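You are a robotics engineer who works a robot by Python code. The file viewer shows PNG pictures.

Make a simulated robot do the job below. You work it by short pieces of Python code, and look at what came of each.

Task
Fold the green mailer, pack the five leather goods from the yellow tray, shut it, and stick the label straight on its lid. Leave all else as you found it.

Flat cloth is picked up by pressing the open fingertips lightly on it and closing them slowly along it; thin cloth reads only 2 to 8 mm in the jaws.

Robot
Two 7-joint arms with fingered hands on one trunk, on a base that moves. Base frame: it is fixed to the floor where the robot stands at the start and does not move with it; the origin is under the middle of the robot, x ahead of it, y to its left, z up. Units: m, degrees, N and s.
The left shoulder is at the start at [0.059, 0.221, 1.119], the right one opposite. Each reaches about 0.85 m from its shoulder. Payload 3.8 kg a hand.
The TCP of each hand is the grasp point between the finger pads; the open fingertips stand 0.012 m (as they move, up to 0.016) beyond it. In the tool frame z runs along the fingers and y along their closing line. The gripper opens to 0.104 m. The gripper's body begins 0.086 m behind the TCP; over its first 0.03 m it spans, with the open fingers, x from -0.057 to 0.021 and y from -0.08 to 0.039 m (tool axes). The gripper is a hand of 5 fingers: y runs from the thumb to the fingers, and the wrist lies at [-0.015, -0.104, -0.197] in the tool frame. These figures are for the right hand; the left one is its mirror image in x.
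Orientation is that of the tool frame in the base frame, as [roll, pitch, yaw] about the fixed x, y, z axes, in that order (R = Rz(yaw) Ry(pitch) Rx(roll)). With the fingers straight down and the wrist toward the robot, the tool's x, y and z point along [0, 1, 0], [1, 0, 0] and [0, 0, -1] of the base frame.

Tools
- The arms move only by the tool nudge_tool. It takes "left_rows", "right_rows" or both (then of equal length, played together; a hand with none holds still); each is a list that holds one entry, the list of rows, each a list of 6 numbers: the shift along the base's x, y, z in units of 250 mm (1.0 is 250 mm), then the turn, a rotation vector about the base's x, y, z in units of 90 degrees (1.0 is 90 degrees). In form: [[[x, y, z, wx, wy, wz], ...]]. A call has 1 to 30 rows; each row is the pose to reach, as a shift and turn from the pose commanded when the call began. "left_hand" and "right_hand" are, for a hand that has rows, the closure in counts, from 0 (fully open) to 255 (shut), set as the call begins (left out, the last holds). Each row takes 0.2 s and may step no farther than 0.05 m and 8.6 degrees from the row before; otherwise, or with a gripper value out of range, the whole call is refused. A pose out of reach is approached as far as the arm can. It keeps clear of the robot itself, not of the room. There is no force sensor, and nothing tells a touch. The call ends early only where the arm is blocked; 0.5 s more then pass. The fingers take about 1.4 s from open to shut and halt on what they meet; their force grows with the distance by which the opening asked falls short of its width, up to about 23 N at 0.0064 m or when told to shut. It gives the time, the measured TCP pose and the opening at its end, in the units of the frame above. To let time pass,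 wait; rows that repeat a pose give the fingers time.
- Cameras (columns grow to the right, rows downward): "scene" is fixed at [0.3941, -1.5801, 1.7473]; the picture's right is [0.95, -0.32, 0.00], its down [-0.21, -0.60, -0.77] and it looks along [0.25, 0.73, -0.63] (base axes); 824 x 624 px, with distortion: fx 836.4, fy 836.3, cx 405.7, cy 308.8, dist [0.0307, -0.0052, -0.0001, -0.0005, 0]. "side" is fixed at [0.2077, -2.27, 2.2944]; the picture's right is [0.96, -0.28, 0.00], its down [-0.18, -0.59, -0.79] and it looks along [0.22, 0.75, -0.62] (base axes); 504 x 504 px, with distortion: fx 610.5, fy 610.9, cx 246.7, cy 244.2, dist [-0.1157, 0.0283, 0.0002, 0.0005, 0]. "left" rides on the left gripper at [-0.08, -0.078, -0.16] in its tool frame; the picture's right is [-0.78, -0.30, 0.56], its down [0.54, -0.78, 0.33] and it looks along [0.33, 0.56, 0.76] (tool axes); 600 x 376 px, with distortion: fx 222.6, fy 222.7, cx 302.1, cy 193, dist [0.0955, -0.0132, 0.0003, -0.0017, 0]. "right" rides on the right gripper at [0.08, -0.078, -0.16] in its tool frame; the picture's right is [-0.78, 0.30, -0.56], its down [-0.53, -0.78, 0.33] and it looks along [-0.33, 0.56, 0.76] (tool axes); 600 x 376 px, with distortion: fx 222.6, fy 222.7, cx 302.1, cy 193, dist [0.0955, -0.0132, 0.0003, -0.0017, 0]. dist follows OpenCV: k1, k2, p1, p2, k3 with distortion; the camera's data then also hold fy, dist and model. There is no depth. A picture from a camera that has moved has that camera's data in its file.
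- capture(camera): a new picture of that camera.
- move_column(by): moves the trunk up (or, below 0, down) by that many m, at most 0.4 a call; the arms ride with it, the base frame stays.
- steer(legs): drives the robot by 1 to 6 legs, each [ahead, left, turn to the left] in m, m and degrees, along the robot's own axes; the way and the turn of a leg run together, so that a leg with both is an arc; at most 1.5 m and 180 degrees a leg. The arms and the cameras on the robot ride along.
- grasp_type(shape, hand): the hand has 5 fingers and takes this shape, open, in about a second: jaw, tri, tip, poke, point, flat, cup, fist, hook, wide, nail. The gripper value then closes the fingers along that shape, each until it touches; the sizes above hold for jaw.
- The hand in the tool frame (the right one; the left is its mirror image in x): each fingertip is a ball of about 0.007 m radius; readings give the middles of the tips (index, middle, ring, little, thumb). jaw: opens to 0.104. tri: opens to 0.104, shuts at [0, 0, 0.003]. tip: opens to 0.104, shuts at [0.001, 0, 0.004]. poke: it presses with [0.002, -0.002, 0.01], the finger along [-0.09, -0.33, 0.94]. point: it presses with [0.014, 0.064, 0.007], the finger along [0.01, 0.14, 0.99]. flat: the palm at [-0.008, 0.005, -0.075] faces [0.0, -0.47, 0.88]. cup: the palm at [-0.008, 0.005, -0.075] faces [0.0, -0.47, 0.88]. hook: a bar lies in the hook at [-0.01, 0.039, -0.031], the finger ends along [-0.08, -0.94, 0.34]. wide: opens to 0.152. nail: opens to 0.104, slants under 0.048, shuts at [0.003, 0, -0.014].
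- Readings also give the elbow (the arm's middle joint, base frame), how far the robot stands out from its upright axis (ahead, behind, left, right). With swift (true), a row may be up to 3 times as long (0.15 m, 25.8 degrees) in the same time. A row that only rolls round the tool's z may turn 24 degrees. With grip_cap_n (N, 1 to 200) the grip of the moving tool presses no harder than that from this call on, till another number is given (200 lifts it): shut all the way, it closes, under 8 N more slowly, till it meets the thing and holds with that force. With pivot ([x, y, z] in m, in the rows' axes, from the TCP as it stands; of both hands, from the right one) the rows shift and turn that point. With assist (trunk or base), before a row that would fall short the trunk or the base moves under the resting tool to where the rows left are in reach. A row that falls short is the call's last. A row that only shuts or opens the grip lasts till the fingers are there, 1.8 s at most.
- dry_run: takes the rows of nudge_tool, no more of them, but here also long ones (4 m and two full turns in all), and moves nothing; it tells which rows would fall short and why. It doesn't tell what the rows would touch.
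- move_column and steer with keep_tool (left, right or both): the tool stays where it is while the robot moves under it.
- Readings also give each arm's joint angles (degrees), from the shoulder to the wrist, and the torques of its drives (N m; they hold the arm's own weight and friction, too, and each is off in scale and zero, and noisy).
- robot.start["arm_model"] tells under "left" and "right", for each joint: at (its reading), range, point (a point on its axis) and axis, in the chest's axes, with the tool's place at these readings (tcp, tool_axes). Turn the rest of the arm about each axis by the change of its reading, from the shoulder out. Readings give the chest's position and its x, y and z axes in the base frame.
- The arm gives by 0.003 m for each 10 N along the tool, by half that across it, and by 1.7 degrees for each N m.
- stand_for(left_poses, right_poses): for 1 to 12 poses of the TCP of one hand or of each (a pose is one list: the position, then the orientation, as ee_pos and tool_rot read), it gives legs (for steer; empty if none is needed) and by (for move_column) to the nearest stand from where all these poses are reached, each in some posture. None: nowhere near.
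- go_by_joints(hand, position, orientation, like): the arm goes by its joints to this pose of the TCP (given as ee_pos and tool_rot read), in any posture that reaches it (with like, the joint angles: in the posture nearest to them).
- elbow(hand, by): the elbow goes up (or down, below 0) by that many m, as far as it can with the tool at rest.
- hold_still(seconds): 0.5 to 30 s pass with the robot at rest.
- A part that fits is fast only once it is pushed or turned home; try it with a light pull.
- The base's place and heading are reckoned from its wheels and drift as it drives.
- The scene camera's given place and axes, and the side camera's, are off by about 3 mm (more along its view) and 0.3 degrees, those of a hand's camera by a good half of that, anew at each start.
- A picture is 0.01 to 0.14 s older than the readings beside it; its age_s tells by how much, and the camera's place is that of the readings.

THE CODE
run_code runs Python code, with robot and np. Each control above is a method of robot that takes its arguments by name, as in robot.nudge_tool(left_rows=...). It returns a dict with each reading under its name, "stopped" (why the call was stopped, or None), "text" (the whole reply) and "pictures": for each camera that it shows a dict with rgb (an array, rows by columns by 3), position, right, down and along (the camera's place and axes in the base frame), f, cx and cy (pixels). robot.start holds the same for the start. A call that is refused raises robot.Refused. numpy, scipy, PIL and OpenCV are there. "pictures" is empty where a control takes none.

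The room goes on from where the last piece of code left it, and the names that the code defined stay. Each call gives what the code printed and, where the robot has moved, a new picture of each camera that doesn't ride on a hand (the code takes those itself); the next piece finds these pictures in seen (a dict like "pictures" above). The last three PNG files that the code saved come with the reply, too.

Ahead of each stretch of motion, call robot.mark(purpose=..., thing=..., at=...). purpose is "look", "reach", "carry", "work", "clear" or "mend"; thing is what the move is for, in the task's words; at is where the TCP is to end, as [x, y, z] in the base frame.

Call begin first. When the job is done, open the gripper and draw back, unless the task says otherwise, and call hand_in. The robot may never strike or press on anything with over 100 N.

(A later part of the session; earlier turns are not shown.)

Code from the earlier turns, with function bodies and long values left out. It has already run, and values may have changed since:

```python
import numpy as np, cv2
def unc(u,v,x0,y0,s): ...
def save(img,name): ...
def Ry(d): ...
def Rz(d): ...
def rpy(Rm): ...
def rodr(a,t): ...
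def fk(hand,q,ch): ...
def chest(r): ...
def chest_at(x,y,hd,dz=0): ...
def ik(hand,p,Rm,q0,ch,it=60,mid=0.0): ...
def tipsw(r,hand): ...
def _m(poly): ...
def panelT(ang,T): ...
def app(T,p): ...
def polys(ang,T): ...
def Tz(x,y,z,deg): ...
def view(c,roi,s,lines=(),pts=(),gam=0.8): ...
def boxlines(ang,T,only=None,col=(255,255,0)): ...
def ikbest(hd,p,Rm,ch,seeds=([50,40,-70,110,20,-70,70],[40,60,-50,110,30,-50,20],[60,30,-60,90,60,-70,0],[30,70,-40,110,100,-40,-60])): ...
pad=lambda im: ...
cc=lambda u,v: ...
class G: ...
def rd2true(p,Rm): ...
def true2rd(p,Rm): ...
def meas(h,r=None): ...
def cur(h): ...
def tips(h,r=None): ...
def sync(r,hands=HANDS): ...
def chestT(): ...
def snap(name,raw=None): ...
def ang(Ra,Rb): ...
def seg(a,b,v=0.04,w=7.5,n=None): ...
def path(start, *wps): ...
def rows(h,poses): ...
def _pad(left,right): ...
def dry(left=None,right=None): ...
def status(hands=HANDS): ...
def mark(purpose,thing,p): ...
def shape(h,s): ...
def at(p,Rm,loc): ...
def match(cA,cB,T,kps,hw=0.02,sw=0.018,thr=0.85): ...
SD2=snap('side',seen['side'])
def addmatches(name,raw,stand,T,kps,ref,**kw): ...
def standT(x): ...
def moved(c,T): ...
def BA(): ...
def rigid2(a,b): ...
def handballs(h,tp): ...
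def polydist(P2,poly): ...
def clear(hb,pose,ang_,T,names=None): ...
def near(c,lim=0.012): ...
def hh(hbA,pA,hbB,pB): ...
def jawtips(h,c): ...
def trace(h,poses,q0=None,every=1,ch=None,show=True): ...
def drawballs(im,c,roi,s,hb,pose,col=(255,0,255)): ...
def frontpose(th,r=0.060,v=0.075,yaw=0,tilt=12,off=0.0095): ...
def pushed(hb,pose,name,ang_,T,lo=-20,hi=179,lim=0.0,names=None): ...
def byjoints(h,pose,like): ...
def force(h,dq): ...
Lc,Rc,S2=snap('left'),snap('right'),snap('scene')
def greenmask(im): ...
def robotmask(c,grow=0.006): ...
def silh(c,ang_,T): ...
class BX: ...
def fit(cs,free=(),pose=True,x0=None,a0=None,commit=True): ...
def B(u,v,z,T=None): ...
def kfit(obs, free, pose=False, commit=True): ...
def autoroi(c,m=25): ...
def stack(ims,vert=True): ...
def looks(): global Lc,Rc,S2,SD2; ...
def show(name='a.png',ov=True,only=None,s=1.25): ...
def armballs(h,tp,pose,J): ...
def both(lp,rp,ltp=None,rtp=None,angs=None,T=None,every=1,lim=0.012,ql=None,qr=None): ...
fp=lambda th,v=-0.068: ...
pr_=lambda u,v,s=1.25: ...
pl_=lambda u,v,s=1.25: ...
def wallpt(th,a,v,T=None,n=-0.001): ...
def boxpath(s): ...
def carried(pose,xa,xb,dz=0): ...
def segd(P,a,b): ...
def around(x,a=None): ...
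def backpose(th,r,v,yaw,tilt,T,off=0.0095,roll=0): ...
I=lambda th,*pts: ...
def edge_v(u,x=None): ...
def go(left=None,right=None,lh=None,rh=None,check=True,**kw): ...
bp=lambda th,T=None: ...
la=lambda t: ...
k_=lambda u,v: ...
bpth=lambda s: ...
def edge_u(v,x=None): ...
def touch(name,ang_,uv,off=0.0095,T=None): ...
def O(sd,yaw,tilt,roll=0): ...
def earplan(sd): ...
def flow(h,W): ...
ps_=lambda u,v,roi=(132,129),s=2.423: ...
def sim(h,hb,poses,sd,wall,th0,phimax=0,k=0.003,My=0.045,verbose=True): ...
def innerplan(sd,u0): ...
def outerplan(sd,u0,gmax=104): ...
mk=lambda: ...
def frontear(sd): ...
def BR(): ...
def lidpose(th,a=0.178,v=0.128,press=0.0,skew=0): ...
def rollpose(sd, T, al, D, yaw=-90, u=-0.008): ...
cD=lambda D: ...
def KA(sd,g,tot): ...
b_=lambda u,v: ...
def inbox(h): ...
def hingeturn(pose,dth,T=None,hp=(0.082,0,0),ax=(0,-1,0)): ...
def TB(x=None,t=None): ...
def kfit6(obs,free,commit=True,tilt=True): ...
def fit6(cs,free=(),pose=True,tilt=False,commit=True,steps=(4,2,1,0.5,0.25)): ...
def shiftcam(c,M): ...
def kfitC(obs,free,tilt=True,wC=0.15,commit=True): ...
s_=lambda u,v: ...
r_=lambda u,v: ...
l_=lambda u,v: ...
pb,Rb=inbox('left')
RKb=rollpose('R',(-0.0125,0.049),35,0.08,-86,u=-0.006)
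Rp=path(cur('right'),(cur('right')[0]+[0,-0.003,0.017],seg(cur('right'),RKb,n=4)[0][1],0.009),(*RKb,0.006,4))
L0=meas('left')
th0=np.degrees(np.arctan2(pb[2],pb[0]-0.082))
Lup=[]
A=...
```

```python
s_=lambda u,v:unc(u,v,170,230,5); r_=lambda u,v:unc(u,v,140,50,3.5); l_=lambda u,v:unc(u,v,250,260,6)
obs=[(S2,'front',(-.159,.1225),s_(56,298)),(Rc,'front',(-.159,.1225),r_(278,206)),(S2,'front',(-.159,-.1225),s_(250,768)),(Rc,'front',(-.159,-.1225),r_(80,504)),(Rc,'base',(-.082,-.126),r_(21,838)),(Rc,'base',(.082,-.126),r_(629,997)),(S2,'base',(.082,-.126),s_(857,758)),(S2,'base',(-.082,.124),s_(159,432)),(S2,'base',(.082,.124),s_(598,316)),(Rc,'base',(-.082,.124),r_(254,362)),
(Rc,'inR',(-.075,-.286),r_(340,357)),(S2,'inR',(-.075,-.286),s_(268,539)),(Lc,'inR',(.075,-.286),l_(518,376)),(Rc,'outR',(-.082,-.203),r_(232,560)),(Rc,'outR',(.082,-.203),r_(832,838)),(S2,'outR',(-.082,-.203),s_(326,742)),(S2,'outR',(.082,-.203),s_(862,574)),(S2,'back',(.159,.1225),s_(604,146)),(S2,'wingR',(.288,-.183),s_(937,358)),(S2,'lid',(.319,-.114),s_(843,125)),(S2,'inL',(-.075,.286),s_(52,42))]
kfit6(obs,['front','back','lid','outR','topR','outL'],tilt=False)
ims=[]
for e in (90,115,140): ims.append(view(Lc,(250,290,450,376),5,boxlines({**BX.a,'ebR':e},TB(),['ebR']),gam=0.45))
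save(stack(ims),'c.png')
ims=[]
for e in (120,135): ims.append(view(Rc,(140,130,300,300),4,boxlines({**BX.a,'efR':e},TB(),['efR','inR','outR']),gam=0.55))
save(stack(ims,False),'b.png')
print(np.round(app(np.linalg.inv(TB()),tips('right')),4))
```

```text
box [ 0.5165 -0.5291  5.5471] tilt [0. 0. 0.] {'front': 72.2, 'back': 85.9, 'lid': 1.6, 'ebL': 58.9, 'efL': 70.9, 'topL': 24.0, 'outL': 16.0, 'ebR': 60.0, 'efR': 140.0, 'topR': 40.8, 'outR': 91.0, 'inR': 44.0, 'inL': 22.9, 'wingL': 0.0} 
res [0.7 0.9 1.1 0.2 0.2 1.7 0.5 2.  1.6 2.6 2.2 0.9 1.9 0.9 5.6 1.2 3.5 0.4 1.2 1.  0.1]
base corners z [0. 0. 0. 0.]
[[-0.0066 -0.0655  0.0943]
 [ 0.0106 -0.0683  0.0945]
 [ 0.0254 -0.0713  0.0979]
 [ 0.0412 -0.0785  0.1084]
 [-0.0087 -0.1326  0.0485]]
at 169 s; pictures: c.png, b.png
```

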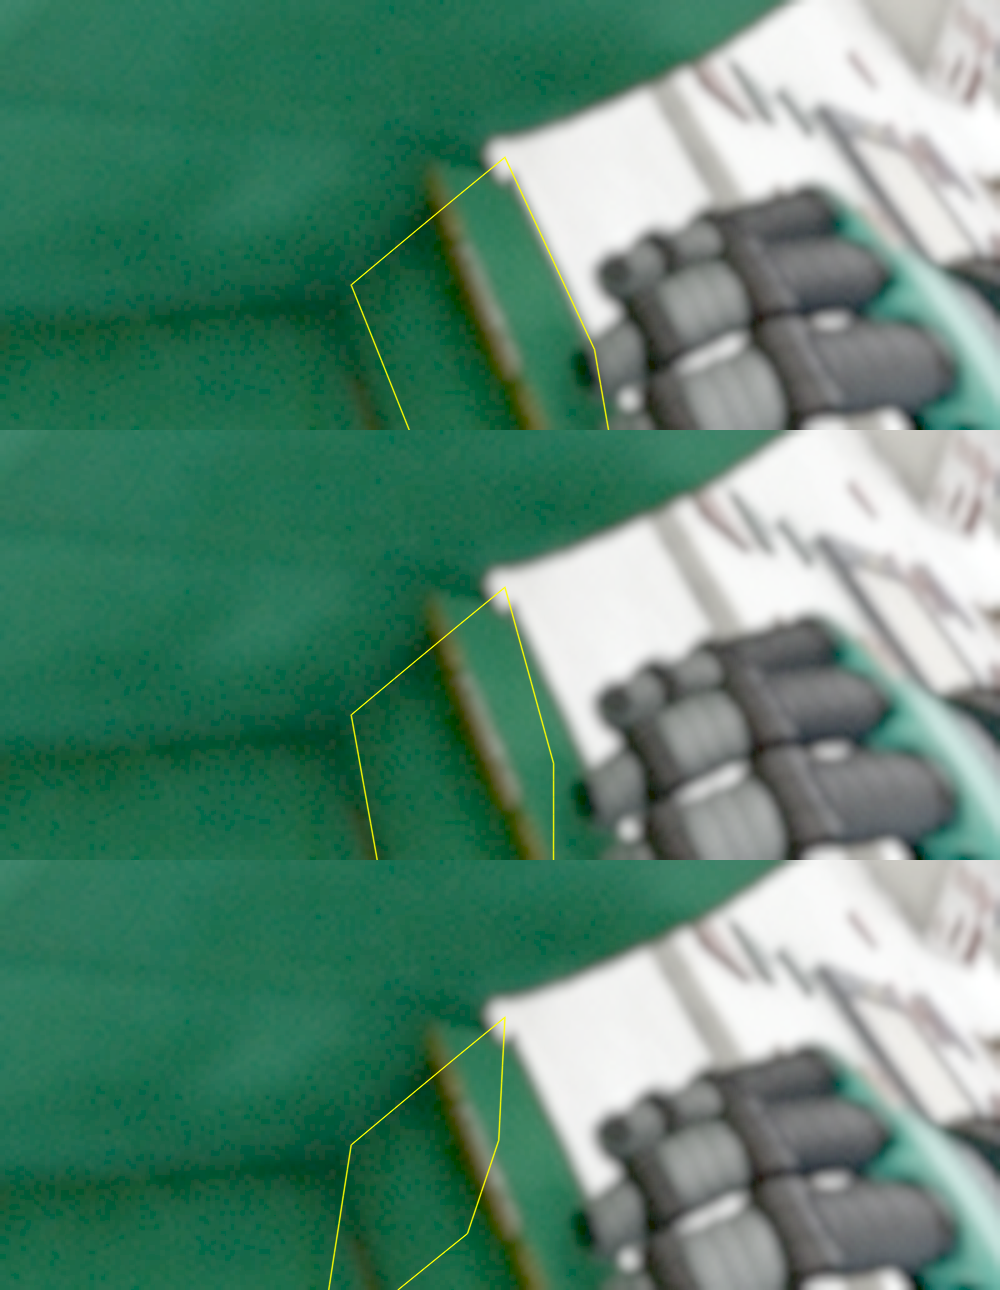

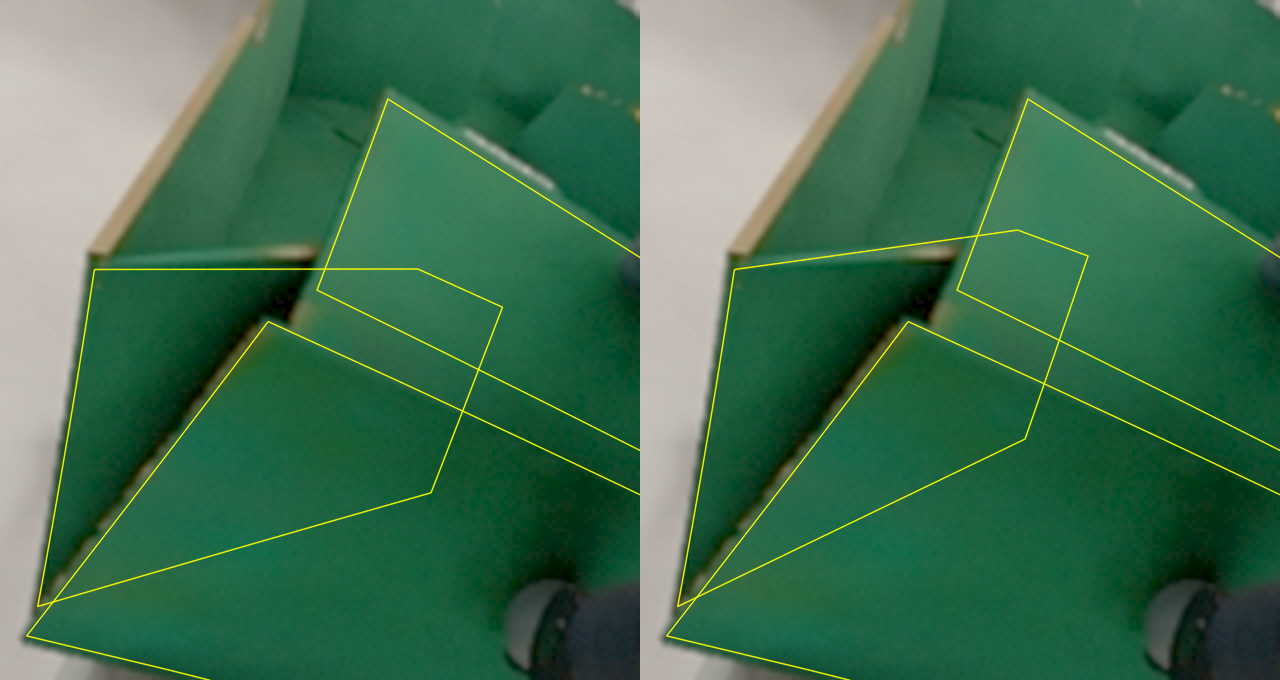

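```python
BX.a.update(efR=123,ebR=92)
def inb(p): return app(np.linalg.inv(TB()),p)
RKc=rollpose('R',(-0.0095,0.047),29,0.08,-88,u=-0.007)
print('tips at RKc',np.round(inb(jawtips('right',96)@RKc[1].T+RKc[0]),4))
hbL=handballs('left',jawtips('left',255)); ch=chestT()
def frontpush(th,yaw,tilt,roll,v=-0.07,a=0.055,hb=hbL,loc=(0.005,0.007,0.004)):
    Rm=O('L',yaw,tilt,roll); p,_=at(wallpt(th,a,v,n=-0.03),Rm,loc); t=np.radians(th); n=BR()@[np.sin(t),0,np.cos(t)]
    for k in range(6):
        d=clear(hb,(p,Rm),{**BX.a,'front':th},TB(),['front'])['front']; p=p+n*d[0]
    return (p,Rm),d[1]
for yaw,tilt,roll in [(0,35,0),(-10,35,-15),(-20,35,-10),(-10,25,-20),(-30,30,0),(-15,45,-15),(-40,30,0),(-15,20,-25)]:
    P,nm=frontpush(90,yaw,tilt,roll); q,e,er,J,mg=ikbest('left',*P,ch); print(yaw,tilt,roll,nm,np.round(q),round(e,3),round(mg),'elb',np.round(J[3],2),'wr',np.round(J[5],2),np.round(inb(jawtips('left',255)@P[1].T+P[0])[:4],3).tolist())
    both([P],[RKc],ltp=jawtips('left',255),angs={**BX.a,'front':90},ql=q,lim=0.02)
```

```text
tips at RKc [[-0.0118 -0.0657  0.0852]
 [ 0.0052 -0.066   0.0846]
 [ 0.0218 -0.0676  0.0886]
 [ 0.0365 -0.077   0.1024]
 [-0.0082 -0.1362  0.0473]]
0 35 0 mid2 [ 14.   4. -84. 101. -60. -85.  80.] 0.0 27 elb [ 0.14 -0.3   0.94] wr [ 0.22 -0.62  0.96] [[-0.096, -0.081, 0.055], [-0.096, -0.064, 0.055], [-0.098, -0.048, 0.059], [-0.103, -0.033, 0.07]]
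0   L[front:mid2 0 inR:mid2 7] R[inR:ring3 -7 outR:th3 1 ebR:th3 14 topR:th2 18]
end q [ 12   3 -82 101 -62 -83  79] [  8  39  -8  95 104 -77 -81]
-10 35 -15 mid2 [  1.  12. -72. 110. -63. -59.  85.] 0.0 34 elb [ 0.07 -0.26  0.94] wr [ 0.22 -0.56  0.95] [[-0.101, -0.08, 0.058], [-0.098, -0.064, 0.053], [-0.096, -0.048, 0.053], [-0.099, -0.03, 0.06]]
0   L[front:mid2 0 inR:mid1 7] R[inR:ring3 -7 outR:th3 1 ebR:th3 14 topR:th2 18]
end q [  1  12 -71 110 -63 -58  85] [  8  39  -8  95 104 -77 -81]
-20 35 -10 ring2 [  2.  17. -70. 114. -56. -51.  74.] 0.0 30 elb [ 0.07 -0.24  0.94] wr [ 0.23 -0.53  0.95] [[-0.106, -0.08, 0.057], [-0.101, -0.064, 0.054], [-0.096, -0.049, 0.055], [-0.096, -0.031, 0.063]]
0   L[front:ring2 0 inR:ring1 7] R[inR:ring3 -7 outR:th3 1 ebR:th3 14 topR:th2 18]
end q [  1  17 -70 114 -56 -50  74] [  8  39  -8  95 104 -77 -81]
-10 25 -20 ring2 [  4.  14. -70. 116. -45. -60.  79.] 0.0 28 elb [ 0.08 -0.25  0.94] wr [ 0.24 -0.54  0.98] [[-0.107, -0.08, 0.059], [-0.104, -0.064, 0.053], [-0.102, -0.048, 0.051], [-0.102, -0.03, 0.057]]
0   L[front:ring2 0 inR:mid1 4] R[inR:ring3 -7 outR:th3 1 ebR:th3 14 topR:th2 18]
end q [  3  14 -70 116 -45 -60  78] [  8  39  -8  95 104 -77 -81]
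-30 30 0 lit3 [  8.  20. -72. 118. -39. -52.  55.] 0.0 26 elb [ 0.1  -0.22  0.95] wr [ 0.24 -0.52  0.98] [[-0.111, -0.08, 0.055], [-0.103, -0.065, 0.055], [-0.096, -0.05, 0.059], [-0.092, -0.035, 0.07]]
0   L[front:lit3 -0 inR:ring2 7] R[inR:ring3 -7 outR:th3 1 ebR:th3 14 topR:th2 18]
end q [  8  19 -72 118 -39 -52  55] [  8  39  -8  95 104 -77 -81]
-15 45 -15 ring2 [ 17.  18. -88. 106. -68. -67. 103.] 0.0 38 elb [ 0.14 -0.23  0.95] wr [ 0.21 -0.55  0.92] [[-0.099, -0.08, 0.058], [-0.095, -0.064, 0.053], [-0.093, -0.048, 0.053], [-0.095, -0.03, 0.058]]
0   L[front:ring2 0 inR:mid2 10] R[inR:ring3 -7 outR:th3 1 ebR:th3 14 topR:th2 18]
end q [ 16  18 -86 106 -69 -66 102] [  8  39  -8  95 104 -77 -81]
-40 30 0 lit3 [ 10.  24. -70. 120. -28. -43.  46.] 0.0 24 elb [ 0.1  -0.2   0.95] wr [ 0.26 -0.49  0.98] [[-0.119, -0.078, 0.055], [-0.108, -0.065, 0.055], [-0.098, -0.052, 0.059], [-0.092, -0.038, 0.07]]
0   L[front:lit3 0 inR:ring2 10] R[inR:ring3 -7 outR:th3 1 ebR:th3 14 topR:th2 18]
end q [ 10  24 -70 120 -28 -43  45] [  8  39  -8  95 104 -77 -81]
-15 20 -25 ring2 [  5.  19. -67. 120. -30. -55.  74.] 0.0 24 elb [ 0.09 -0.23  0.94] wr [ 0.25 -0.51  0.99] [[-0.115, -0.08, 0.06], [-0.111, -0.065, 0.052], [-0.107, -0.049, 0.049], [-0.105, -0.03, 0.054]]
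0   L[front:ring2 0 inR:mid1 6] R[inR:ring3 -7 outR:th3 1 ebR:th3 14 topR:th2 18]
end q [  5  19 -67 120 -30 -55  73] [  8  39  -8  95 104 -77 -81]
at 169 s; pictures: none, as the robot has not moved
```

```python
BX.a.update(outL=16)
for yaw,tilt,roll in [(-45,35,-10),(-45,35,10),(-60,40,0),(-60,40,20),(-60,50,30),(-75,45,20),(-35,30,5),(-30,20,0),(-20,10,-20),(-10,5,-30)]:
    P,nm=frontpush(90,yaw,tilt,roll,v=-0.085,a=0.048); q,e,er,J,mg=ikbest('left',*P,ch); print(yaw,tilt,roll,nm,np.round(q),round(e,3),round(mg),'elb',np.round(J[3],2),'wr',np.round(J[5],2),np.round(inb(jawtips('left',255)@P[1].T+P[0])[[0,1,2,3]],3).tolist())
    both([P],[RKc],ltp=jawtips('left',255),angs={**BX.a,'front':90},ql=q,lim=0.01)
```

```text
-45 35 -10 lit2 [  2.  23. -62. 116. -19. -26.  40.] 0.0 28 elb [ 0.07 -0.21  0.95] wr [ 0.27 -0.47  0.95] [[-0.125, -0.093, 0.05], [-0.113, -0.081, 0.047], [-0.102, -0.068, 0.048], [-0.094, -0.053, 0.056]]
0   L[front:lit2 0 inR:lit1 8] R[inR:ring3 -7 outR:th3 1]
end q [  2  23 -62 116 -19 -26  40] [  8  39  -8  95 104 -77 -81]
-45 35 10 lit3 [  8.  23. -70. 116. -37. -35.  41.] 0.0 28 elb [ 0.1  -0.21  0.95] wr [ 0.25 -0.5   0.95] [[-0.118, -0.093, 0.046], [-0.106, -0.081, 0.049], [-0.097, -0.069, 0.056], [-0.091, -0.056, 0.069]]
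0   L[front:lit3 0] R[inR:ring3 -7 outR:th3 1]
end q [  8  23 -70 116 -37 -35  41] [  8  39  -8  95 104 -77 -81]
-60 40 0 lit2 [ 10.  29. -65. 114.   6. -13.  12.] 0.0 30 elb [ 0.1  -0.17  0.96] wr [ 0.29 -0.44  0.93] [[-0.129, -0.09, 0.048], [-0.115, -0.082, 0.048], [-0.102, -0.072, 0.052], [-0.092, -0.06, 0.062]]
0   L[front:lit2 0 inR:lit2 9] R[inR:ring3 -7 outR:th3 1]
end q [ 10  29 -65 114   6 -13  12] [  8  39  -8  95 104 -77 -81]
-60 40 20 lit3 [  7.  27. -65. 114. -18. -15.  12.] 0.0 30 elb [ 0.09 -0.19  0.96] wr [ 0.27 -0.46  0.93] [[-0.122, -0.09, 0.044], [-0.108, -0.082, 0.05], [-0.097, -0.074, 0.059], [-0.091, -0.063, 0.074]]
0   L[front:lit3 -0] R[inR:ring3 -7 outR:th3 1]
end q [  7  27 -65 114 -18 -15  12] [  8  39  -8  95 104 -77 -81]
-60 50 30 lit3 [  4.  27. -63. 108.  35.   4. -53.] 0.0 36 elb [ 0.08 -0.19  0.96] wr [ 0.27 -0.45  0.89] [[-0.117, -0.09, 0.043], [-0.104, -0.082, 0.051], [-0.095, -0.074, 0.062], [-0.091, -0.063, 0.077]]
0   L[front:lit3 -0] R[inR:ring3 -7 outR:th3 1]
end q [  4  27 -63 108  35   4 -53] [  8  39  -8  95 104 -77 -81]
-75 45 20 lit3 [ 29.  34. -80. 108.   0.   3.  10.] 0.0 36 elb [ 0.17 -0.14  1.  ] wr [ 0.32 -0.42  0.91] [[-0.128, -0.088, 0.044], [-0.113, -0.084, 0.05], [-0.1, -0.078, 0.059], [-0.091, -0.068, 0.073]]
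0   L[front:lit3 0] R[inR:ring3 -7 outR:th3 1]
end q [ 29  34 -80 108   0   3  10] [  8  39  -8  95 104 -77 -81]
-35 30 5 lit3 [ 10.  18. -74. 115. -38. -50.  49.] 0.0 29 elb [ 0.11 -0.23  0.94] wr [ 0.25 -0.53  0.97] [[-0.114, -0.094, 0.047], [-0.104, -0.08, 0.049], [-0.096, -0.067, 0.054], [-0.092, -0.053, 0.067]]
0   L[front:lit3 -0 inR:ring2 8] R[inR:ring3 -7 outR:th3 1]
end q [ 10  18 -74 115 -38 -50  49] [  8  39  -8  95 104 -77 -81]
-30 20 0 ring2 [ 16.  14. -75. 116. -26. -64.  50.] 0.0 28 elb [ 0.14 -0.24  0.95] wr [ 0.26 -0.54  1.  ] [[-0.117, -0.095, 0.048], [-0.108, -0.08, 0.048], [-0.101, -0.066, 0.052], [-0.095, -0.052, 0.064]]
0   L[front:ring2 0 inR:ring1 3] R[inR:ring3 -7 outR:th3 1]
end q [ 15  14 -75 116 -26 -64  49] [  8  39  -8  95 104 -77 -81]
-20 10 -20 ring1 [ 16.  17. -71. 119. -11. -65.  63.] 0.0 25 elb [ 0.14 -0.23  0.95] wr [ 0.28 -0.52  1.01] [[-0.129, -0.095, 0.052], [-0.123, -0.08, 0.046], [-0.117, -0.064, 0.044], [-0.111, -0.047, 0.051]]
0   L[front:ring1 -0] R[inR:ring3 -7 outR:th3 1]
end q [ 15  17 -70 119 -11 -65  63] [  8  39  -8  95 104 -77 -81]
-10 5 -30 ring1 [ 13.  17. -68. 119. -10. -62.  73.] 0.0 25 elb [ 0.13 -0.23  0.95] wr [ 0.28 -0.51  1.01] [[-0.126, -0.094, 0.053], [-0.123, -0.08, 0.045], [-0.12, -0.064, 0.041], [-0.116, -0.046, 0.044]]
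0   L[front:ring1 -0 inR:mid1 10] R[inR:ring3 -7 outR:th3 1]
end q [ 12  17 -67 119 -10 -62  73] [  8  39  -8  95 104 -77 -81]
at 169 s; pictures: none, as the robot has not moved
```

```python
ql=np.array(G.r['left_joint angles'])
for yaw,tilt,roll,c in [(0,0,-60,255),(0,10,-60,255),(15,10,-70,255),(0,10,-70,100),(10,15,-70,60),(-10,0,-50,255),(0,0,-80,150),(20,10,-80,200)]:
    hb=handballs('left',jawtips('left',c))
    P,nm=frontpush(90,yaw,tilt,roll,v=-0.095,a=0.055,hb=hb,loc=jawtips('left',c)[0]); q,e,er,J=ik('left',*P,ql,ch,100,0.05); print(yaw,tilt,roll,c,nm,np.round(q),round(e,3),'elb',np.round(J[3],2),'wr',np.round(J[5],2))
    W=inb(hb[0][:,:3]@P[1].T+P[0]); k=(W[:,0]+hb[0][:,3])*1.0-(W[:,2]>0.08); print('   contact',np.round(W[k.argmax()],3),hb[1][k.argmax()])
    both([P],[RKc],ltp=jawtips('left',c),angs={**BX.a,'front':90},ql=q,lim=0.01)
```

```text
0 0 -60 255 mid1 [ 40.  31. -97. 115. 150.  40. -35.] 0.0 elb [ 0.21 -0.15  1.01] wr [ 0.27 -0.46  0.94]
   contact [-0.094 -0.059  0.057] mid1
0   L[front:mid1 -0] R[inR:ring3 -7 outR:th3 1]
end q [ 40  31 -97 115 150  40 -35] [  8  39  -8  95 104 -77 -81]
0 10 -60 255 mid1 [ 22.  28. -84. 113. 137.  43. -41.] 0.0 elb [ 0.15 -0.17  0.97] wr [ 0.25 -0.48  0.93]
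   contact [-0.094 -0.055  0.059] mid1
0   L[front:mid1 0] R[inR:ring3 -7 outR:th3 1]
end q [ 21  28 -84 113 137  43 -42] [  8  39  -8  95 104 -77 -81]
15 10 -70 255 mid1 [ -6.  16. -64. 106. 108.  36. -30.] 0.0 elb [ 0.04 -0.25  0.94] wr [ 0.22 -0.52  0.9 ]
   contact [-0.094 -0.05   0.052] mid1
0   L[front:mid1 0] R[inR:ring3 -7 outR:th3 1]
end q [ -6  16 -64 106 108  36 -30] [  8  39  -8  95 104 -77 -81]
0 10 -70 100 mid1 [  4.  25. -71. 109. 118.  28. -31.] 0.0 elb [ 0.07 -0.2   0.95] wr [ 0.23 -0.48  0.9 ]
   contact [-0.094 -0.05   0.054] mid1
0   L[front:mid1 0] R[inR:ring3 -7 outR:th3 1]
end q [  4  26 -71 109 118  28 -31] [  8  39  -8  95 104 -77 -81]
10 15 -70 60 mid2 [-12.  11. -61. 103.  97.  33. -27.] 0.0 elb [ 0.01 -0.28  0.94] wr [ 0.2  -0.54  0.89]
   contact [-0.092 -0.074  0.045] mid2
0   L[front:mid2 0] R[inR:ring3 -7 outR:th3 1]
end q [-12  11 -62 103  97  33 -27] [  8  39  -8  95 104 -77 -81]
-10 0 -50 255 mid1 [  73.   23. -122.  117.  163.   44.  -24.] 0.0 elb [ 0.32 -0.17  1.12] wr [ 0.3  -0.46  0.97]
   contact [-0.094 -0.049  0.077] mid1
0   L[front:mid1 -0 inR:mid1 10 j5 lim] R[inR:ring3 -7 outR:th3 1]
end q [  74   23 -122  117  163   44  -24] [  8  39  -8  95 104 -77 -81]
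0 0 -80 150 mid1 [ -8.  21. -52. 105. 106.  -2. -19.] 0.0 elb [ 0.03 -0.22  0.95] wr [ 0.26 -0.45  0.87]
   contact [-0.094 -0.056  0.045] mid1
0   L[front:mid1 -0] R[inR:ring3 -7 outR:th3 1]
end q [ -9  20 -51 105 104  -3 -18] [  8  39  -8  95 104 -77 -81]
20 10 -80 200 mid1 [-41. -22. -28.  98. 136. -17. -92.] 0.0 elb [-0.07 -0.45  1.02] wr [ 0.21 -0.54  0.87]
   contact [-0.094 -0.05   0.045] mid1
0   L[front:mid1 0 j2 lim] R[inR:ring3 -7 outR:th3 1]
end q [-41 -22 -28  98 136 -17 -92] [  8  39  -8  95 104 -77 -81]
at 169 s; pictures: none, as the robot has not moved
```

```python
FP=lambda th:frontpush(th,-35,26,5,v=-0.082,a=0.043)[0]
pL,RL=cur('left')
W1=(pL+BR()@[0.022,0.085,0.012],RL)
P72=FP(72); Ppre=(P72[0]+BR()@[-0.02,0.005,0.012],P72[1])
sg_=seg(W1,Ppre,n=10)
W2=(B(-0.03,0.17,0.20),sg_[3][1]); W3=(B(-0.14,0.0,0.125),sg_[8][1])
Lp=path(cur('left'),(*W1,0.03),(*W2,0.045,8),(*W3,0.045,8),(*Ppre,0.035,8),(*P72,0.012),(*FP(81),0.006),(*FP(90),0.006))
print(len(Lp)); trace('left',Lp,every=2)
both(Lp,[RKc],ltp=lambda i:jawtips('left',40 if i<4 else 255),angs={**BX.a,'back':77},lim=0.02)
dry(left=Lp,right=[RKc])
```

```text
24
0 [ 13  24 -17  89 125 -36 -13] err 0.000 0.0 elb [ 0.13 -0.17  0.97] wr [ 0.46 -0.19  0.95]
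2 [ 15  23  -7  83 121 -46  -9] err 0.000 0.0 elb [ 0.15 -0.17  0.97] wr [ 0.47 -0.13  0.96]
4 [  3  28  -5 103 108 -42  -7] err 0.000 0.0 elb [ 0.09 -0.16  0.97] wr [ 0.42 -0.15  0.99]
6 [ -8  35  -3 121  95 -37  -4] err 0.000 0.0 elb [ 0.03 -0.14  0.99] wr [ 0.36 -0.18  1.03]
8 [-15  39  -8 134  69 -32   6] err 0.000 0.0 elb [ 0.01 -0.13  1.  ] wr [ 0.31 -0.24  1.05]
10 [-18  29 -21 142  33 -39  11] err 0.000 0.0 elb [-0.01 -0.18  0.98] wr [ 0.28 -0.32  1.06]
12 [-22  19 -38 142  -1 -45   8] err 0.000 0.0 elb [-0.03 -0.24  0.96] wr [ 0.24 -0.41  1.05]
14 [-24  12 -49 133 -23 -42  10] err 0.000 0.0 elb [-0.04 -0.28  0.96] wr [ 0.22 -0.47  1.02]
16 [-24   6 -54 119 -39 -36  17] err 0.000 0.0 elb [-0.04 -0.31  0.96] wr [ 0.2  -0.53  0.97]
18 [-18   7 -55 115 -38 -37  21] err 0.000 0.0 elb [-0.01 -0.3   0.95] wr [ 0.23 -0.53  0.96]
20 [-14   8 -57 116 -36 -40  23] err 0.000 0.0 elb [ 0.01 -0.29  0.94] wr [ 0.23 -0.53  0.97]
22 [-10   9 -58 116 -34 -43  24] err 0.000 0.0 elb [ 0.02 -0.29  0.94] wr [ 0.25 -0.53  0.97]
23 [ -8   9 -58 116 -33 -44  25] err 0.000 0.0 elb [ 0.03 -0.29  0.94] wr [ 0.25 -0.53  0.98]
0   L[wingL:idx2 14] R[inR:ring3 -7 outR:th3 1 topR:th2 18 ebR:th3 18]
1   L[] R[inR:ring3 -7 outR:th3 1 topR:th2 18 ebR:th3 18]
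2   L[] R[inR:ring3 -7 outR:th3 1 topR:th2 18 ebR:th3 18]
3   L[wingL:idx3 19] R[inR:ring3 -7 outR:th3 1 topR:th2 18 ebR:th3 18]
4   L[] R[inR:ring3 -7 outR:th3 1 topR:th2 18 ebR:th3 18]
5   L[] R[inR:ring3 -7 outR:th3 1 topR:th2 18 ebR:th3 18]
6   L[] R[inR:ring3 -7 outR:th3 1 topR:th2 18 ebR:th3 18]
7   L[] R[inR:ring3 -7 outR:th3 1 topR:th2 18 ebR:th3 18]
8   L[] R[inR:ring3 -7 outR:th3 1 topR:th2 18 ebR:th3 18]
9   L[ j4 lim] R[inR:ring3 -7 outR:th3 1 topR:th2 18 ebR:th3 18]
10   L[ j4 lim] R[inR:ring3 -7 outR:th3 1 topR:th2 18 ebR:th3 18]
11   L[ j4 lim] R[inR:ring3 -7 outR:th3 1 topR:th2 18 ebR:th3 18]
12   L[ j4 lim] R[inR:ring3 -7 outR:th3 1 topR:th2 18 ebR:th3 18]
13   L[ j4 lim] R[inR:ring3 -7 outR:th3 1 topR:th2 18 ebR:th3 18]
14   L[] R[inR:ring3 -7 outR:th3 1 topR:th2 18 ebR:th3 18]
15   L[front:lit3 18] R[inR:ring3 -7 outR:th3 1 topR:th2 18 ebR:th3 18]
16   L[] R[inR:ring3 -7 outR:th3 1 topR:th2 18 ebR:th3 18]
17   L[front:ring1 11] R[inR:ring3 -7 outR:th3 1 topR:th2 18 ebR:th3 18]
18   L[front:ring1 0] R[inR:ring3 -7 outR:th3 1 topR:th2 18 ebR:th3 18]
19   L[front:lit2 -3] R[inR:ring3 -7 outR:th3 1 topR:th2 18 ebR:th3 18]
20   L[front:ring2 -8] R[inR:ring3 -7 outR:th3 1 topR:th2 18 ebR:th3 18]
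21   L[front:ring2 -8 inR:ring1 17] R[inR:ring3 -7 outR:th3 1 topR:th2 18 ebR:th3 18]
22   L[front:ring3 -8 inR:ring1 12 efR:mid1 20] R[inR:ring3 -7 outR:th3 1 topR:th2 18 ebR:th3 18]
23   L[front:mid2 -8 inR:ring1 6 efR:mid1 17] R[inR:ring3 -7 outR:th3 1 topR:th2 18 ebR:th3 18]
end q [ -8   9 -58 116 -33 -44  25] [  8  40  -9  95 105 -76 -82]
dry: every row is in reach
left fingertips at the last pose, as now bent (base frame): [[0.41, -0.642, 0.843], [0.416, -0.626, 0.844], [0.421, -0.612, 0.849], [0.423, -0.597, 0.862], [0.402, -0.631, 0.84]]
right fingertips at the last pose, as now bent (base frame): [[0.513, -0.608, 0.887], [0.53, -0.607, 0.887], [0.546, -0.608, 0.891], [0.562, -0.612, 0.902], [0.523, -0.679, 0.849]]
at 169 s; pictures: scene, side
```

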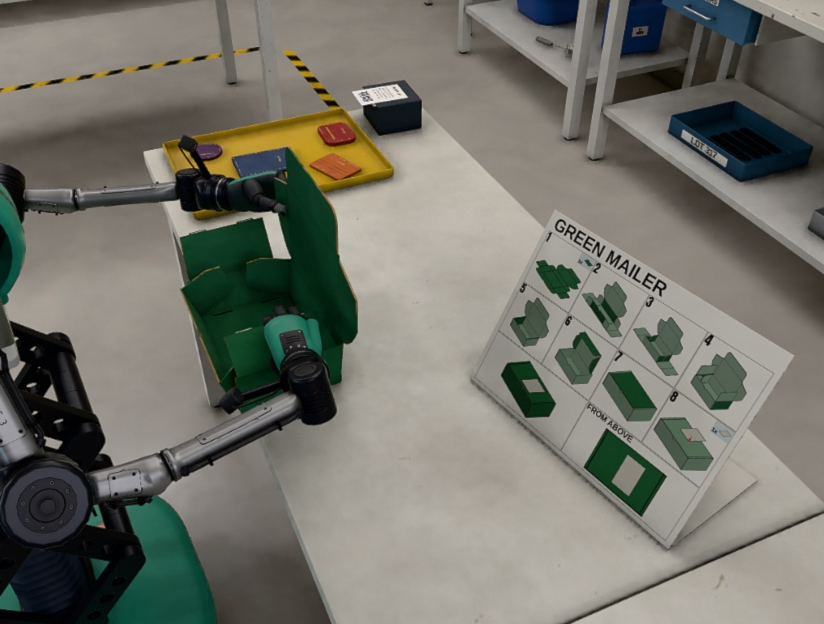

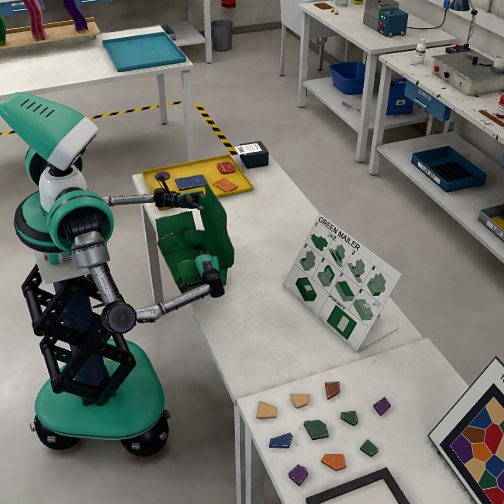

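```python
ln=[]
for x in (0.15,0.2,0.25,0.3):
    ln.append((np.array([[x,-0.53,z] for z in (0.7,0.8,0.9,1.0,1.1,1.2)]),(255,255,0)))
for z in (0.8,0.9,1.0,1.1): ln.append((np.array([[x,-0.53,z] for x in (0.0,0.15,0.3)]),(255,0,0)))
save(stack([view(SD2,(0,120,200,400),3.4,ln,gam=0.6),view(S2,(0,150,220,624),2,ln,gam=0.6)],False),'a.png')
```

```text
at 169 s; pictures: a.png
```

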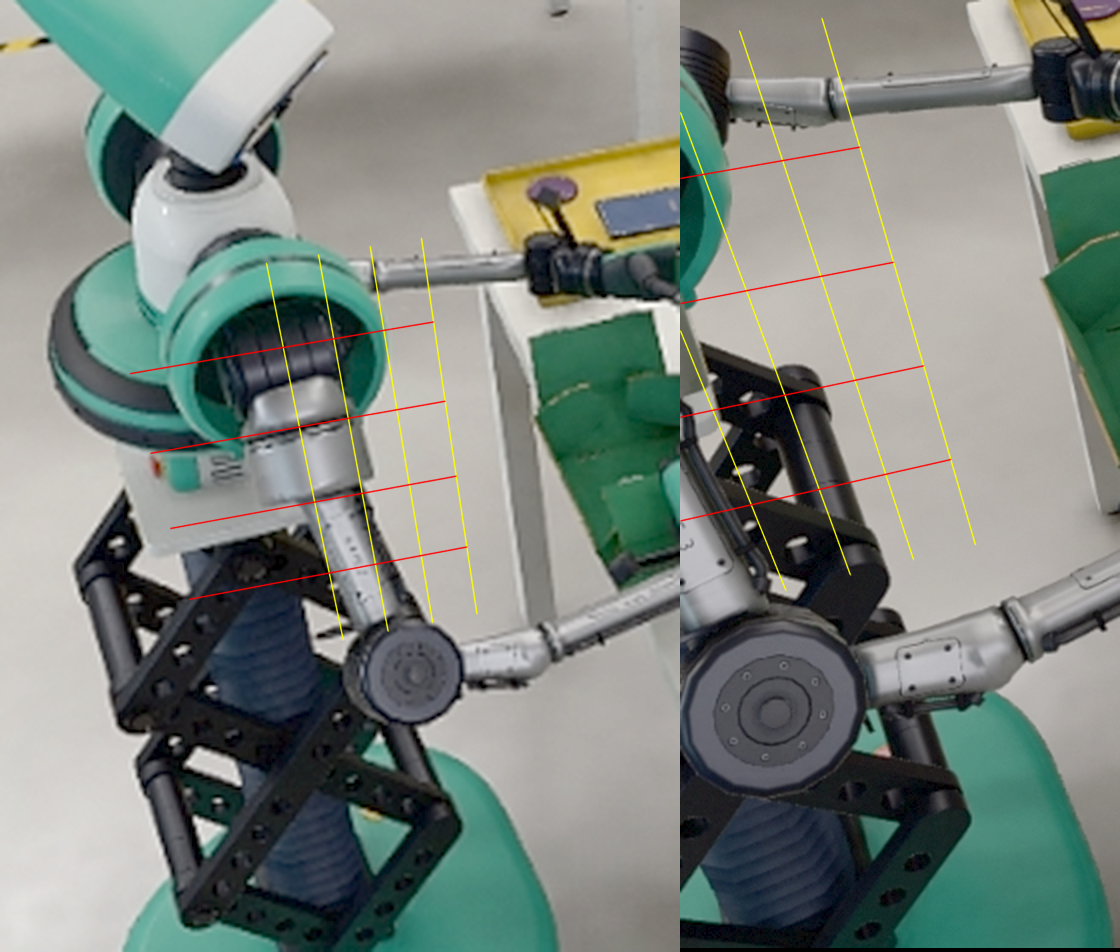

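```python
FP=lambda th:frontpush(th,-45,I(th,72,14,90,22),0,v=-0.088,a=0.040)[0]
P72=FP(72); Ppre=(P72[0]+BR()@[-0.012,0.01,0.012],P72[1])
sg_=seg(W1,Ppre,n=10)
W2=(B(0.02,0.15,0.165),sg_[2][1]); W3=(B(-0.08,0.03,0.125),sg_[6][1]); W4=(B(-0.15,-0.04,0.085),sg_[9][1])
Lp=path(cur('left'),(*W1,0.03),(*W2,0.045,8),(*W3,0.045,8),(*W4,0.035,8),(*Ppre,0.025,8),(*P72,0.012),(*FP(81),0.006),(*FP(90),0.006))
print(len(Lp)); trace('left',Lp,every=2)
both(Lp,[RKc],ltp=lambda i:jawtips('left',40 if i<4 else 255),angs={**BX.a,'back':77},lim=0.014)
hb=hbL; W=inb(hb[0][:,:3]@Lp[-1][1].T+Lp[-1][0]); k=(W[:,0]+hb[0][:,3])*1.0-(W[:,2]>0.08); print('contact',np.round(W[k.argmax()],3),hb[1][k.argmax()])
```

```text
25
0 [ 13  25 -17  89 125 -36 -13] err 0.000 0.0 elb [ 0.13 -0.17  0.97] wr [ 0.46 -0.19  0.95]
2 [ 15  23  -8  83 120 -46  -9] err 0.000 0.0 elb [ 0.14 -0.17  0.97] wr [ 0.47 -0.13  0.96]
4 [  7  26  -8  98 108 -45  -9] err 0.000 0.0 elb [ 0.1  -0.17  0.97] wr [ 0.43 -0.16  0.98]
6 [  1  31 -12 112  94 -41  -7] err 0.000 0.0 elb [ 0.07 -0.15  0.97] wr [ 0.4  -0.21  1.  ]
8 [  0  35 -22 123  70 -38   4] err 0.000 0.0 elb [ 0.07 -0.14  0.98] wr [ 0.37 -0.27  1.03]
10 [  0  30 -32 131  40 -46  13] err 0.000 0.0 elb [ 0.07 -0.17  0.97] wr [ 0.33 -0.34  1.04]
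12 [  0  24 -45 133  15 -56  14] err 0.000 0.0 elb [ 0.07 -0.2   0.95] wr [ 0.3  -0.41  1.05]
14 [  0  17 -58 130  -5 -64  13] err 0.000 0.0 elb [ 0.07 -0.24  0.94] wr [ 0.26 -0.48  1.05]
16 [ -2  15 -62 123 -11 -58  17] err 0.000 0.0 elb [ 0.06 -0.25  0.94] wr [ 0.25 -0.51  1.01]
18 [  0  13 -63 117 -11 -55  18] err 0.000 0.0 elb [ 0.07 -0.26  0.94] wr [ 0.26 -0.52  0.99]
20 [  2  14 -63 118 -11 -53  19] err 0.000 0.0 elb [ 0.08 -0.25  0.94] wr [ 0.27 -0.52  0.99]
22 [  3  15 -62 118 -11 -50  20] err 0.000 0.0 elb [ 0.08 -0.25  0.94] wr [ 0.27 -0.51  0.99]
24 [  4  16 -62 118 -11 -47  21] err 0.000 0.0 elb [ 0.09 -0.24  0.94] wr [ 0.27 -0.51  0.99]
0   L[wingL:idx2 14] R[inR:ring3 -7 outR:th3 1]
1   L[] R[inR:ring3 -7 outR:th3 1]
2   L[] R[inR:ring3 -7 outR:th3 1]
3   L[wingL:idx3 10] R[inR:ring3 -7 outR:th3 1]
4   L[] R[inR:ring3 -7 outR:th3 1]
5   L[] R[inR:ring3 -7 outR:th3 1]
6   L[] R[inR:ring3 -7 outR:th3 1]
7   L[] R[inR:ring3 -7 outR:th3 1]
8   L[] R[inR:ring3 -7 outR:th3 1]
9   L[] R[inR:ring3 -7 outR:th3 1]
10   L[] R[inR:ring3 -7 outR:th3 1]
11   L[] R[inR:ring3 -7 outR:th3 1]
12   L[] R[inR:ring3 -7 outR:th3 1]
13   L[front:ring3 13] R[inR:ring3 -7 outR:th3 1]
14   L[] R[inR:ring3 -7 outR:th3 1]
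15   L[front:lit3 11] R[inR:ring3 -7 outR:th3 1]
16   L[] R[inR:ring3 -7 outR:th3 1]
17   L[front:lit1 8] R[inR:ring3 -7 outR:th3 1]
18   L[front:lit1 -0] R[inR:ring3 -7 outR:th3 1]
19   L[front:lit1 -3] R[inR:ring3 -7 outR:th3 1]
20   L[front:lit2 -6] R[inR:ring3 -7 outR:th3 1]
21   L[front:lit2 -8] R[inR:ring3 -7 outR:th3 1]
22   L[front:ring2 -9] R[inR:ring3 -7 outR:th3 1]
23   L[front:ring2 -8 inR:lit1 11] R[inR:ring3 -7 outR:th3 1]
24   L[front:mid2 -9 inR:lit1 7 efR:mid1 14] R[inR:ring3 -7 outR:th3 1]
end q [  4  16 -62 118 -11 -47  21] [  8  40  -9  95 105 -76 -82]
contact [-0.093 -0.06   0.077] lit2
at 169 s; pictures: none, as the robot has not moved
```

```python
mark('mend','green mailer (trap the back ear under the right fold)',RKc[0])
go(right=seg(cur('right'),RKc,n=2))
print(G.r['right_joint torques'],G.r['right_fingertips'])
mark('mend','green mailer (front wall upright to free its ear)',Lp[-1][0])
go(left=[cur('left')],lh=70)
go(left=Lp[:4])
go(left=Lp[4:19],lh=255)
looks(); BX.a.update(back=77); show(only=['base','front','back','lid','outR','inR','topR'])
```

```text
right t 169.8 p [ 0.5206 -0.6317  0.8752] off mm [ 1.3 -0.4  4.2] deg 0.7 gap 0.0675 q [  8  39  -8  95 104 -77 -81]
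[2.73, 7.86, 3.33, 3.87, -0.45, -0.67, -0.04] [[0.0066, 0.0404, 0.0038], [-0.0109, 0.044, 0.004], [-0.0269, 0.0402, 0.0001], [-0.0435, 0.0419, -0.0114], [-0.0002, -0.0399, 0.003]]
  left t 171.9 p [ 0.5965 -0.39    0.9805] off mm [-2.2 -1.2  1.8] deg 0.4 gap 0.0778 q [ 13  25 -22  91 129 -31 -16]
  left t 173.7 p [ 0.5833 -0.3255  0.9848] off mm [-2.1 -0.8  1.2] deg 0.5 gap 0.0779 q [ 13  34 -17  91 130 -38 -17]
STOPPED stopped in row 7 (left hand): the arm was blocked; the commanded pose is now the measured one
  left t 175.4 p [ 0.4694 -0.446   0.956 ] off mm [0. 0. 0.] deg 0.0 gap 0.0651 q [ 12  53 -39 127  61 -19  22]
  right t 175.4 p [ 0.5233 -0.6435  0.8786] off mm [  4.  -12.3   7.6] deg 1.8 gap 0.0608 q [  7  41  -6  96 104 -77 -81]
Traceback (most recent call last):
  File "code105", line 7, in <module>
    go(left=Lp[4:19],lh=255)
    ~~^^^^^^^^^^^^^^^^^^^^^^
  File "code38", line 11, in go
    r=_go0(left,right,lh,rh,**kw); sh=[l for l in r['text'].split('\n') if 'short' in l]
RuntimeError: stopped
at 175 s; pictures: scene, side
```

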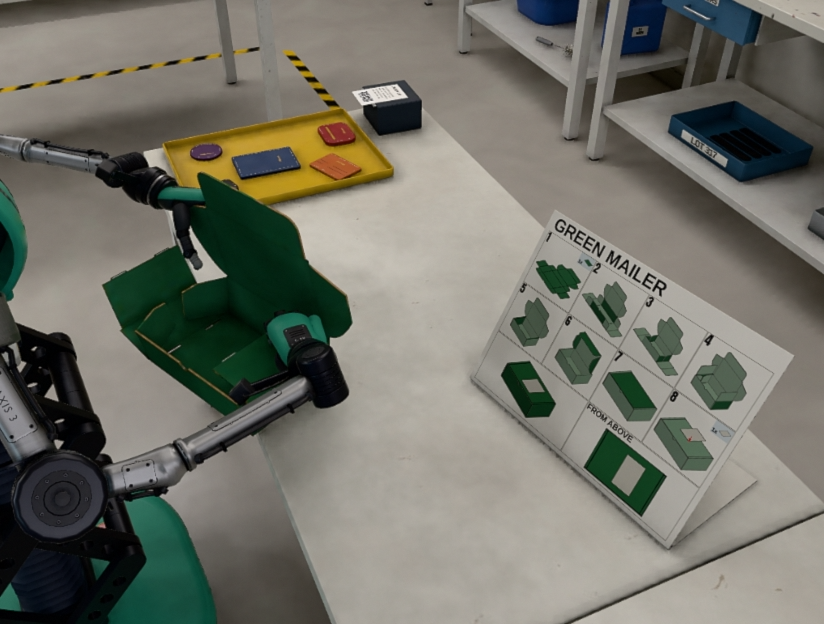

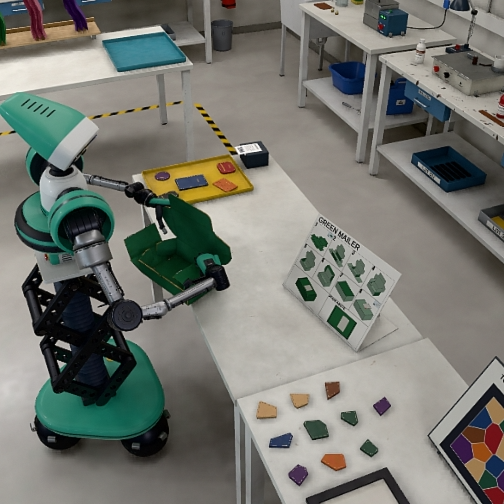

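```python
looks(); print(G.r['text'])
save(view(S2,(90,130,380,430),4,gam=0.6),'a.png')
save(stack([view(Lc,(0,0,600,376),2,gam=0.6),view(Rc,(0,0,600,376),2,gam=0.6)]),'b.png')
save(view(SD2,(110,160,250,310),7,gam=0.6),'c.png')
print(np.round(tips('left'),3)); print(force('right',np.array(G.r['right_joint torques'])-np.array([5.44, 7.0, 4.51, 6.12, 0.82, 0.15, 0.03])))
```

```text
t: 175.4
left_ee_pos: [0.4725, -0.4594, 0.956]
left_tool_rot: [147.3, 37.5, 55.1]
left_finger_gap: 0.0651
left_shape: jaw
left_fingertips: [[-0.0057, 0.04, 0.0038], [0.0105, 0.0392, 0.0037], [0.028, 0.0402, -0.0007], [0.041, 0.0399, -0.0117], [0.0002, -0.0413, 0.0031]]
left_joint angles: [11.6, 53.3, -38.6, 126.6, 61.4, -19.0, 22.1]
left_joint torques: [3.93, 4.55, 3.6, 5.14, 0.04, 1.57, 0.07]
left_elbow: [0.1024, -0.0803, 1.0416]
right_ee_pos: [0.5249, -0.6573, 0.8786]
right_tool_rot: [152.1, 1.3, -177.5]
right_finger_gap: 0.0608
right_shape: jaw
right_fingertips: [[0.0067, 0.0351, 0.0036], [-0.0106, 0.0335, 0.0049], [-0.027, 0.0332, 0.0], [-0.0413, 0.0334, -0.0119], [0.0008, -0.0403, 0.0026]]
right_joint angles: [7.0, 40.7, -6.4, 96.1, 104.3, -77.2, -81.2]
right_joint torques: [5.39, 6.59, 4.38, 5.1, 0.69, 0.02, 0.0]
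right_elbow: [0.2268, -0.9264, 1.007]
left joints allow a turn about the tool's z of: [0.0, -100.0]
trunk travel left (down, up): [-0.301, 0.155]
robot x, y, heading: [0.0937, -0.5301, 9.1]
stands out: [0.466, 0.388, 0.522, 0.48]
chest position: [0.0825, -0.5323, 1.2279]
chest axes: [[0.9855, 0.1561, -0.0665], [-0.1565, 0.9877, -0.0004], [0.0656, 0.0108, 0.9978]]
stopped in row 7 (left hand): the arm was blocked; the commanded pose is now the measured one
[[ 0.503 -0.461  0.974]
 [ 0.509 -0.45   0.964]
 [ 0.517 -0.435  0.957]
 [ 0.521 -0.419  0.956]
 [ 0.434 -0.44   0.936]]
[-1.5535 -0.7226  2.0944]
at 175 s; pictures: a.png, b.png, c.png
```

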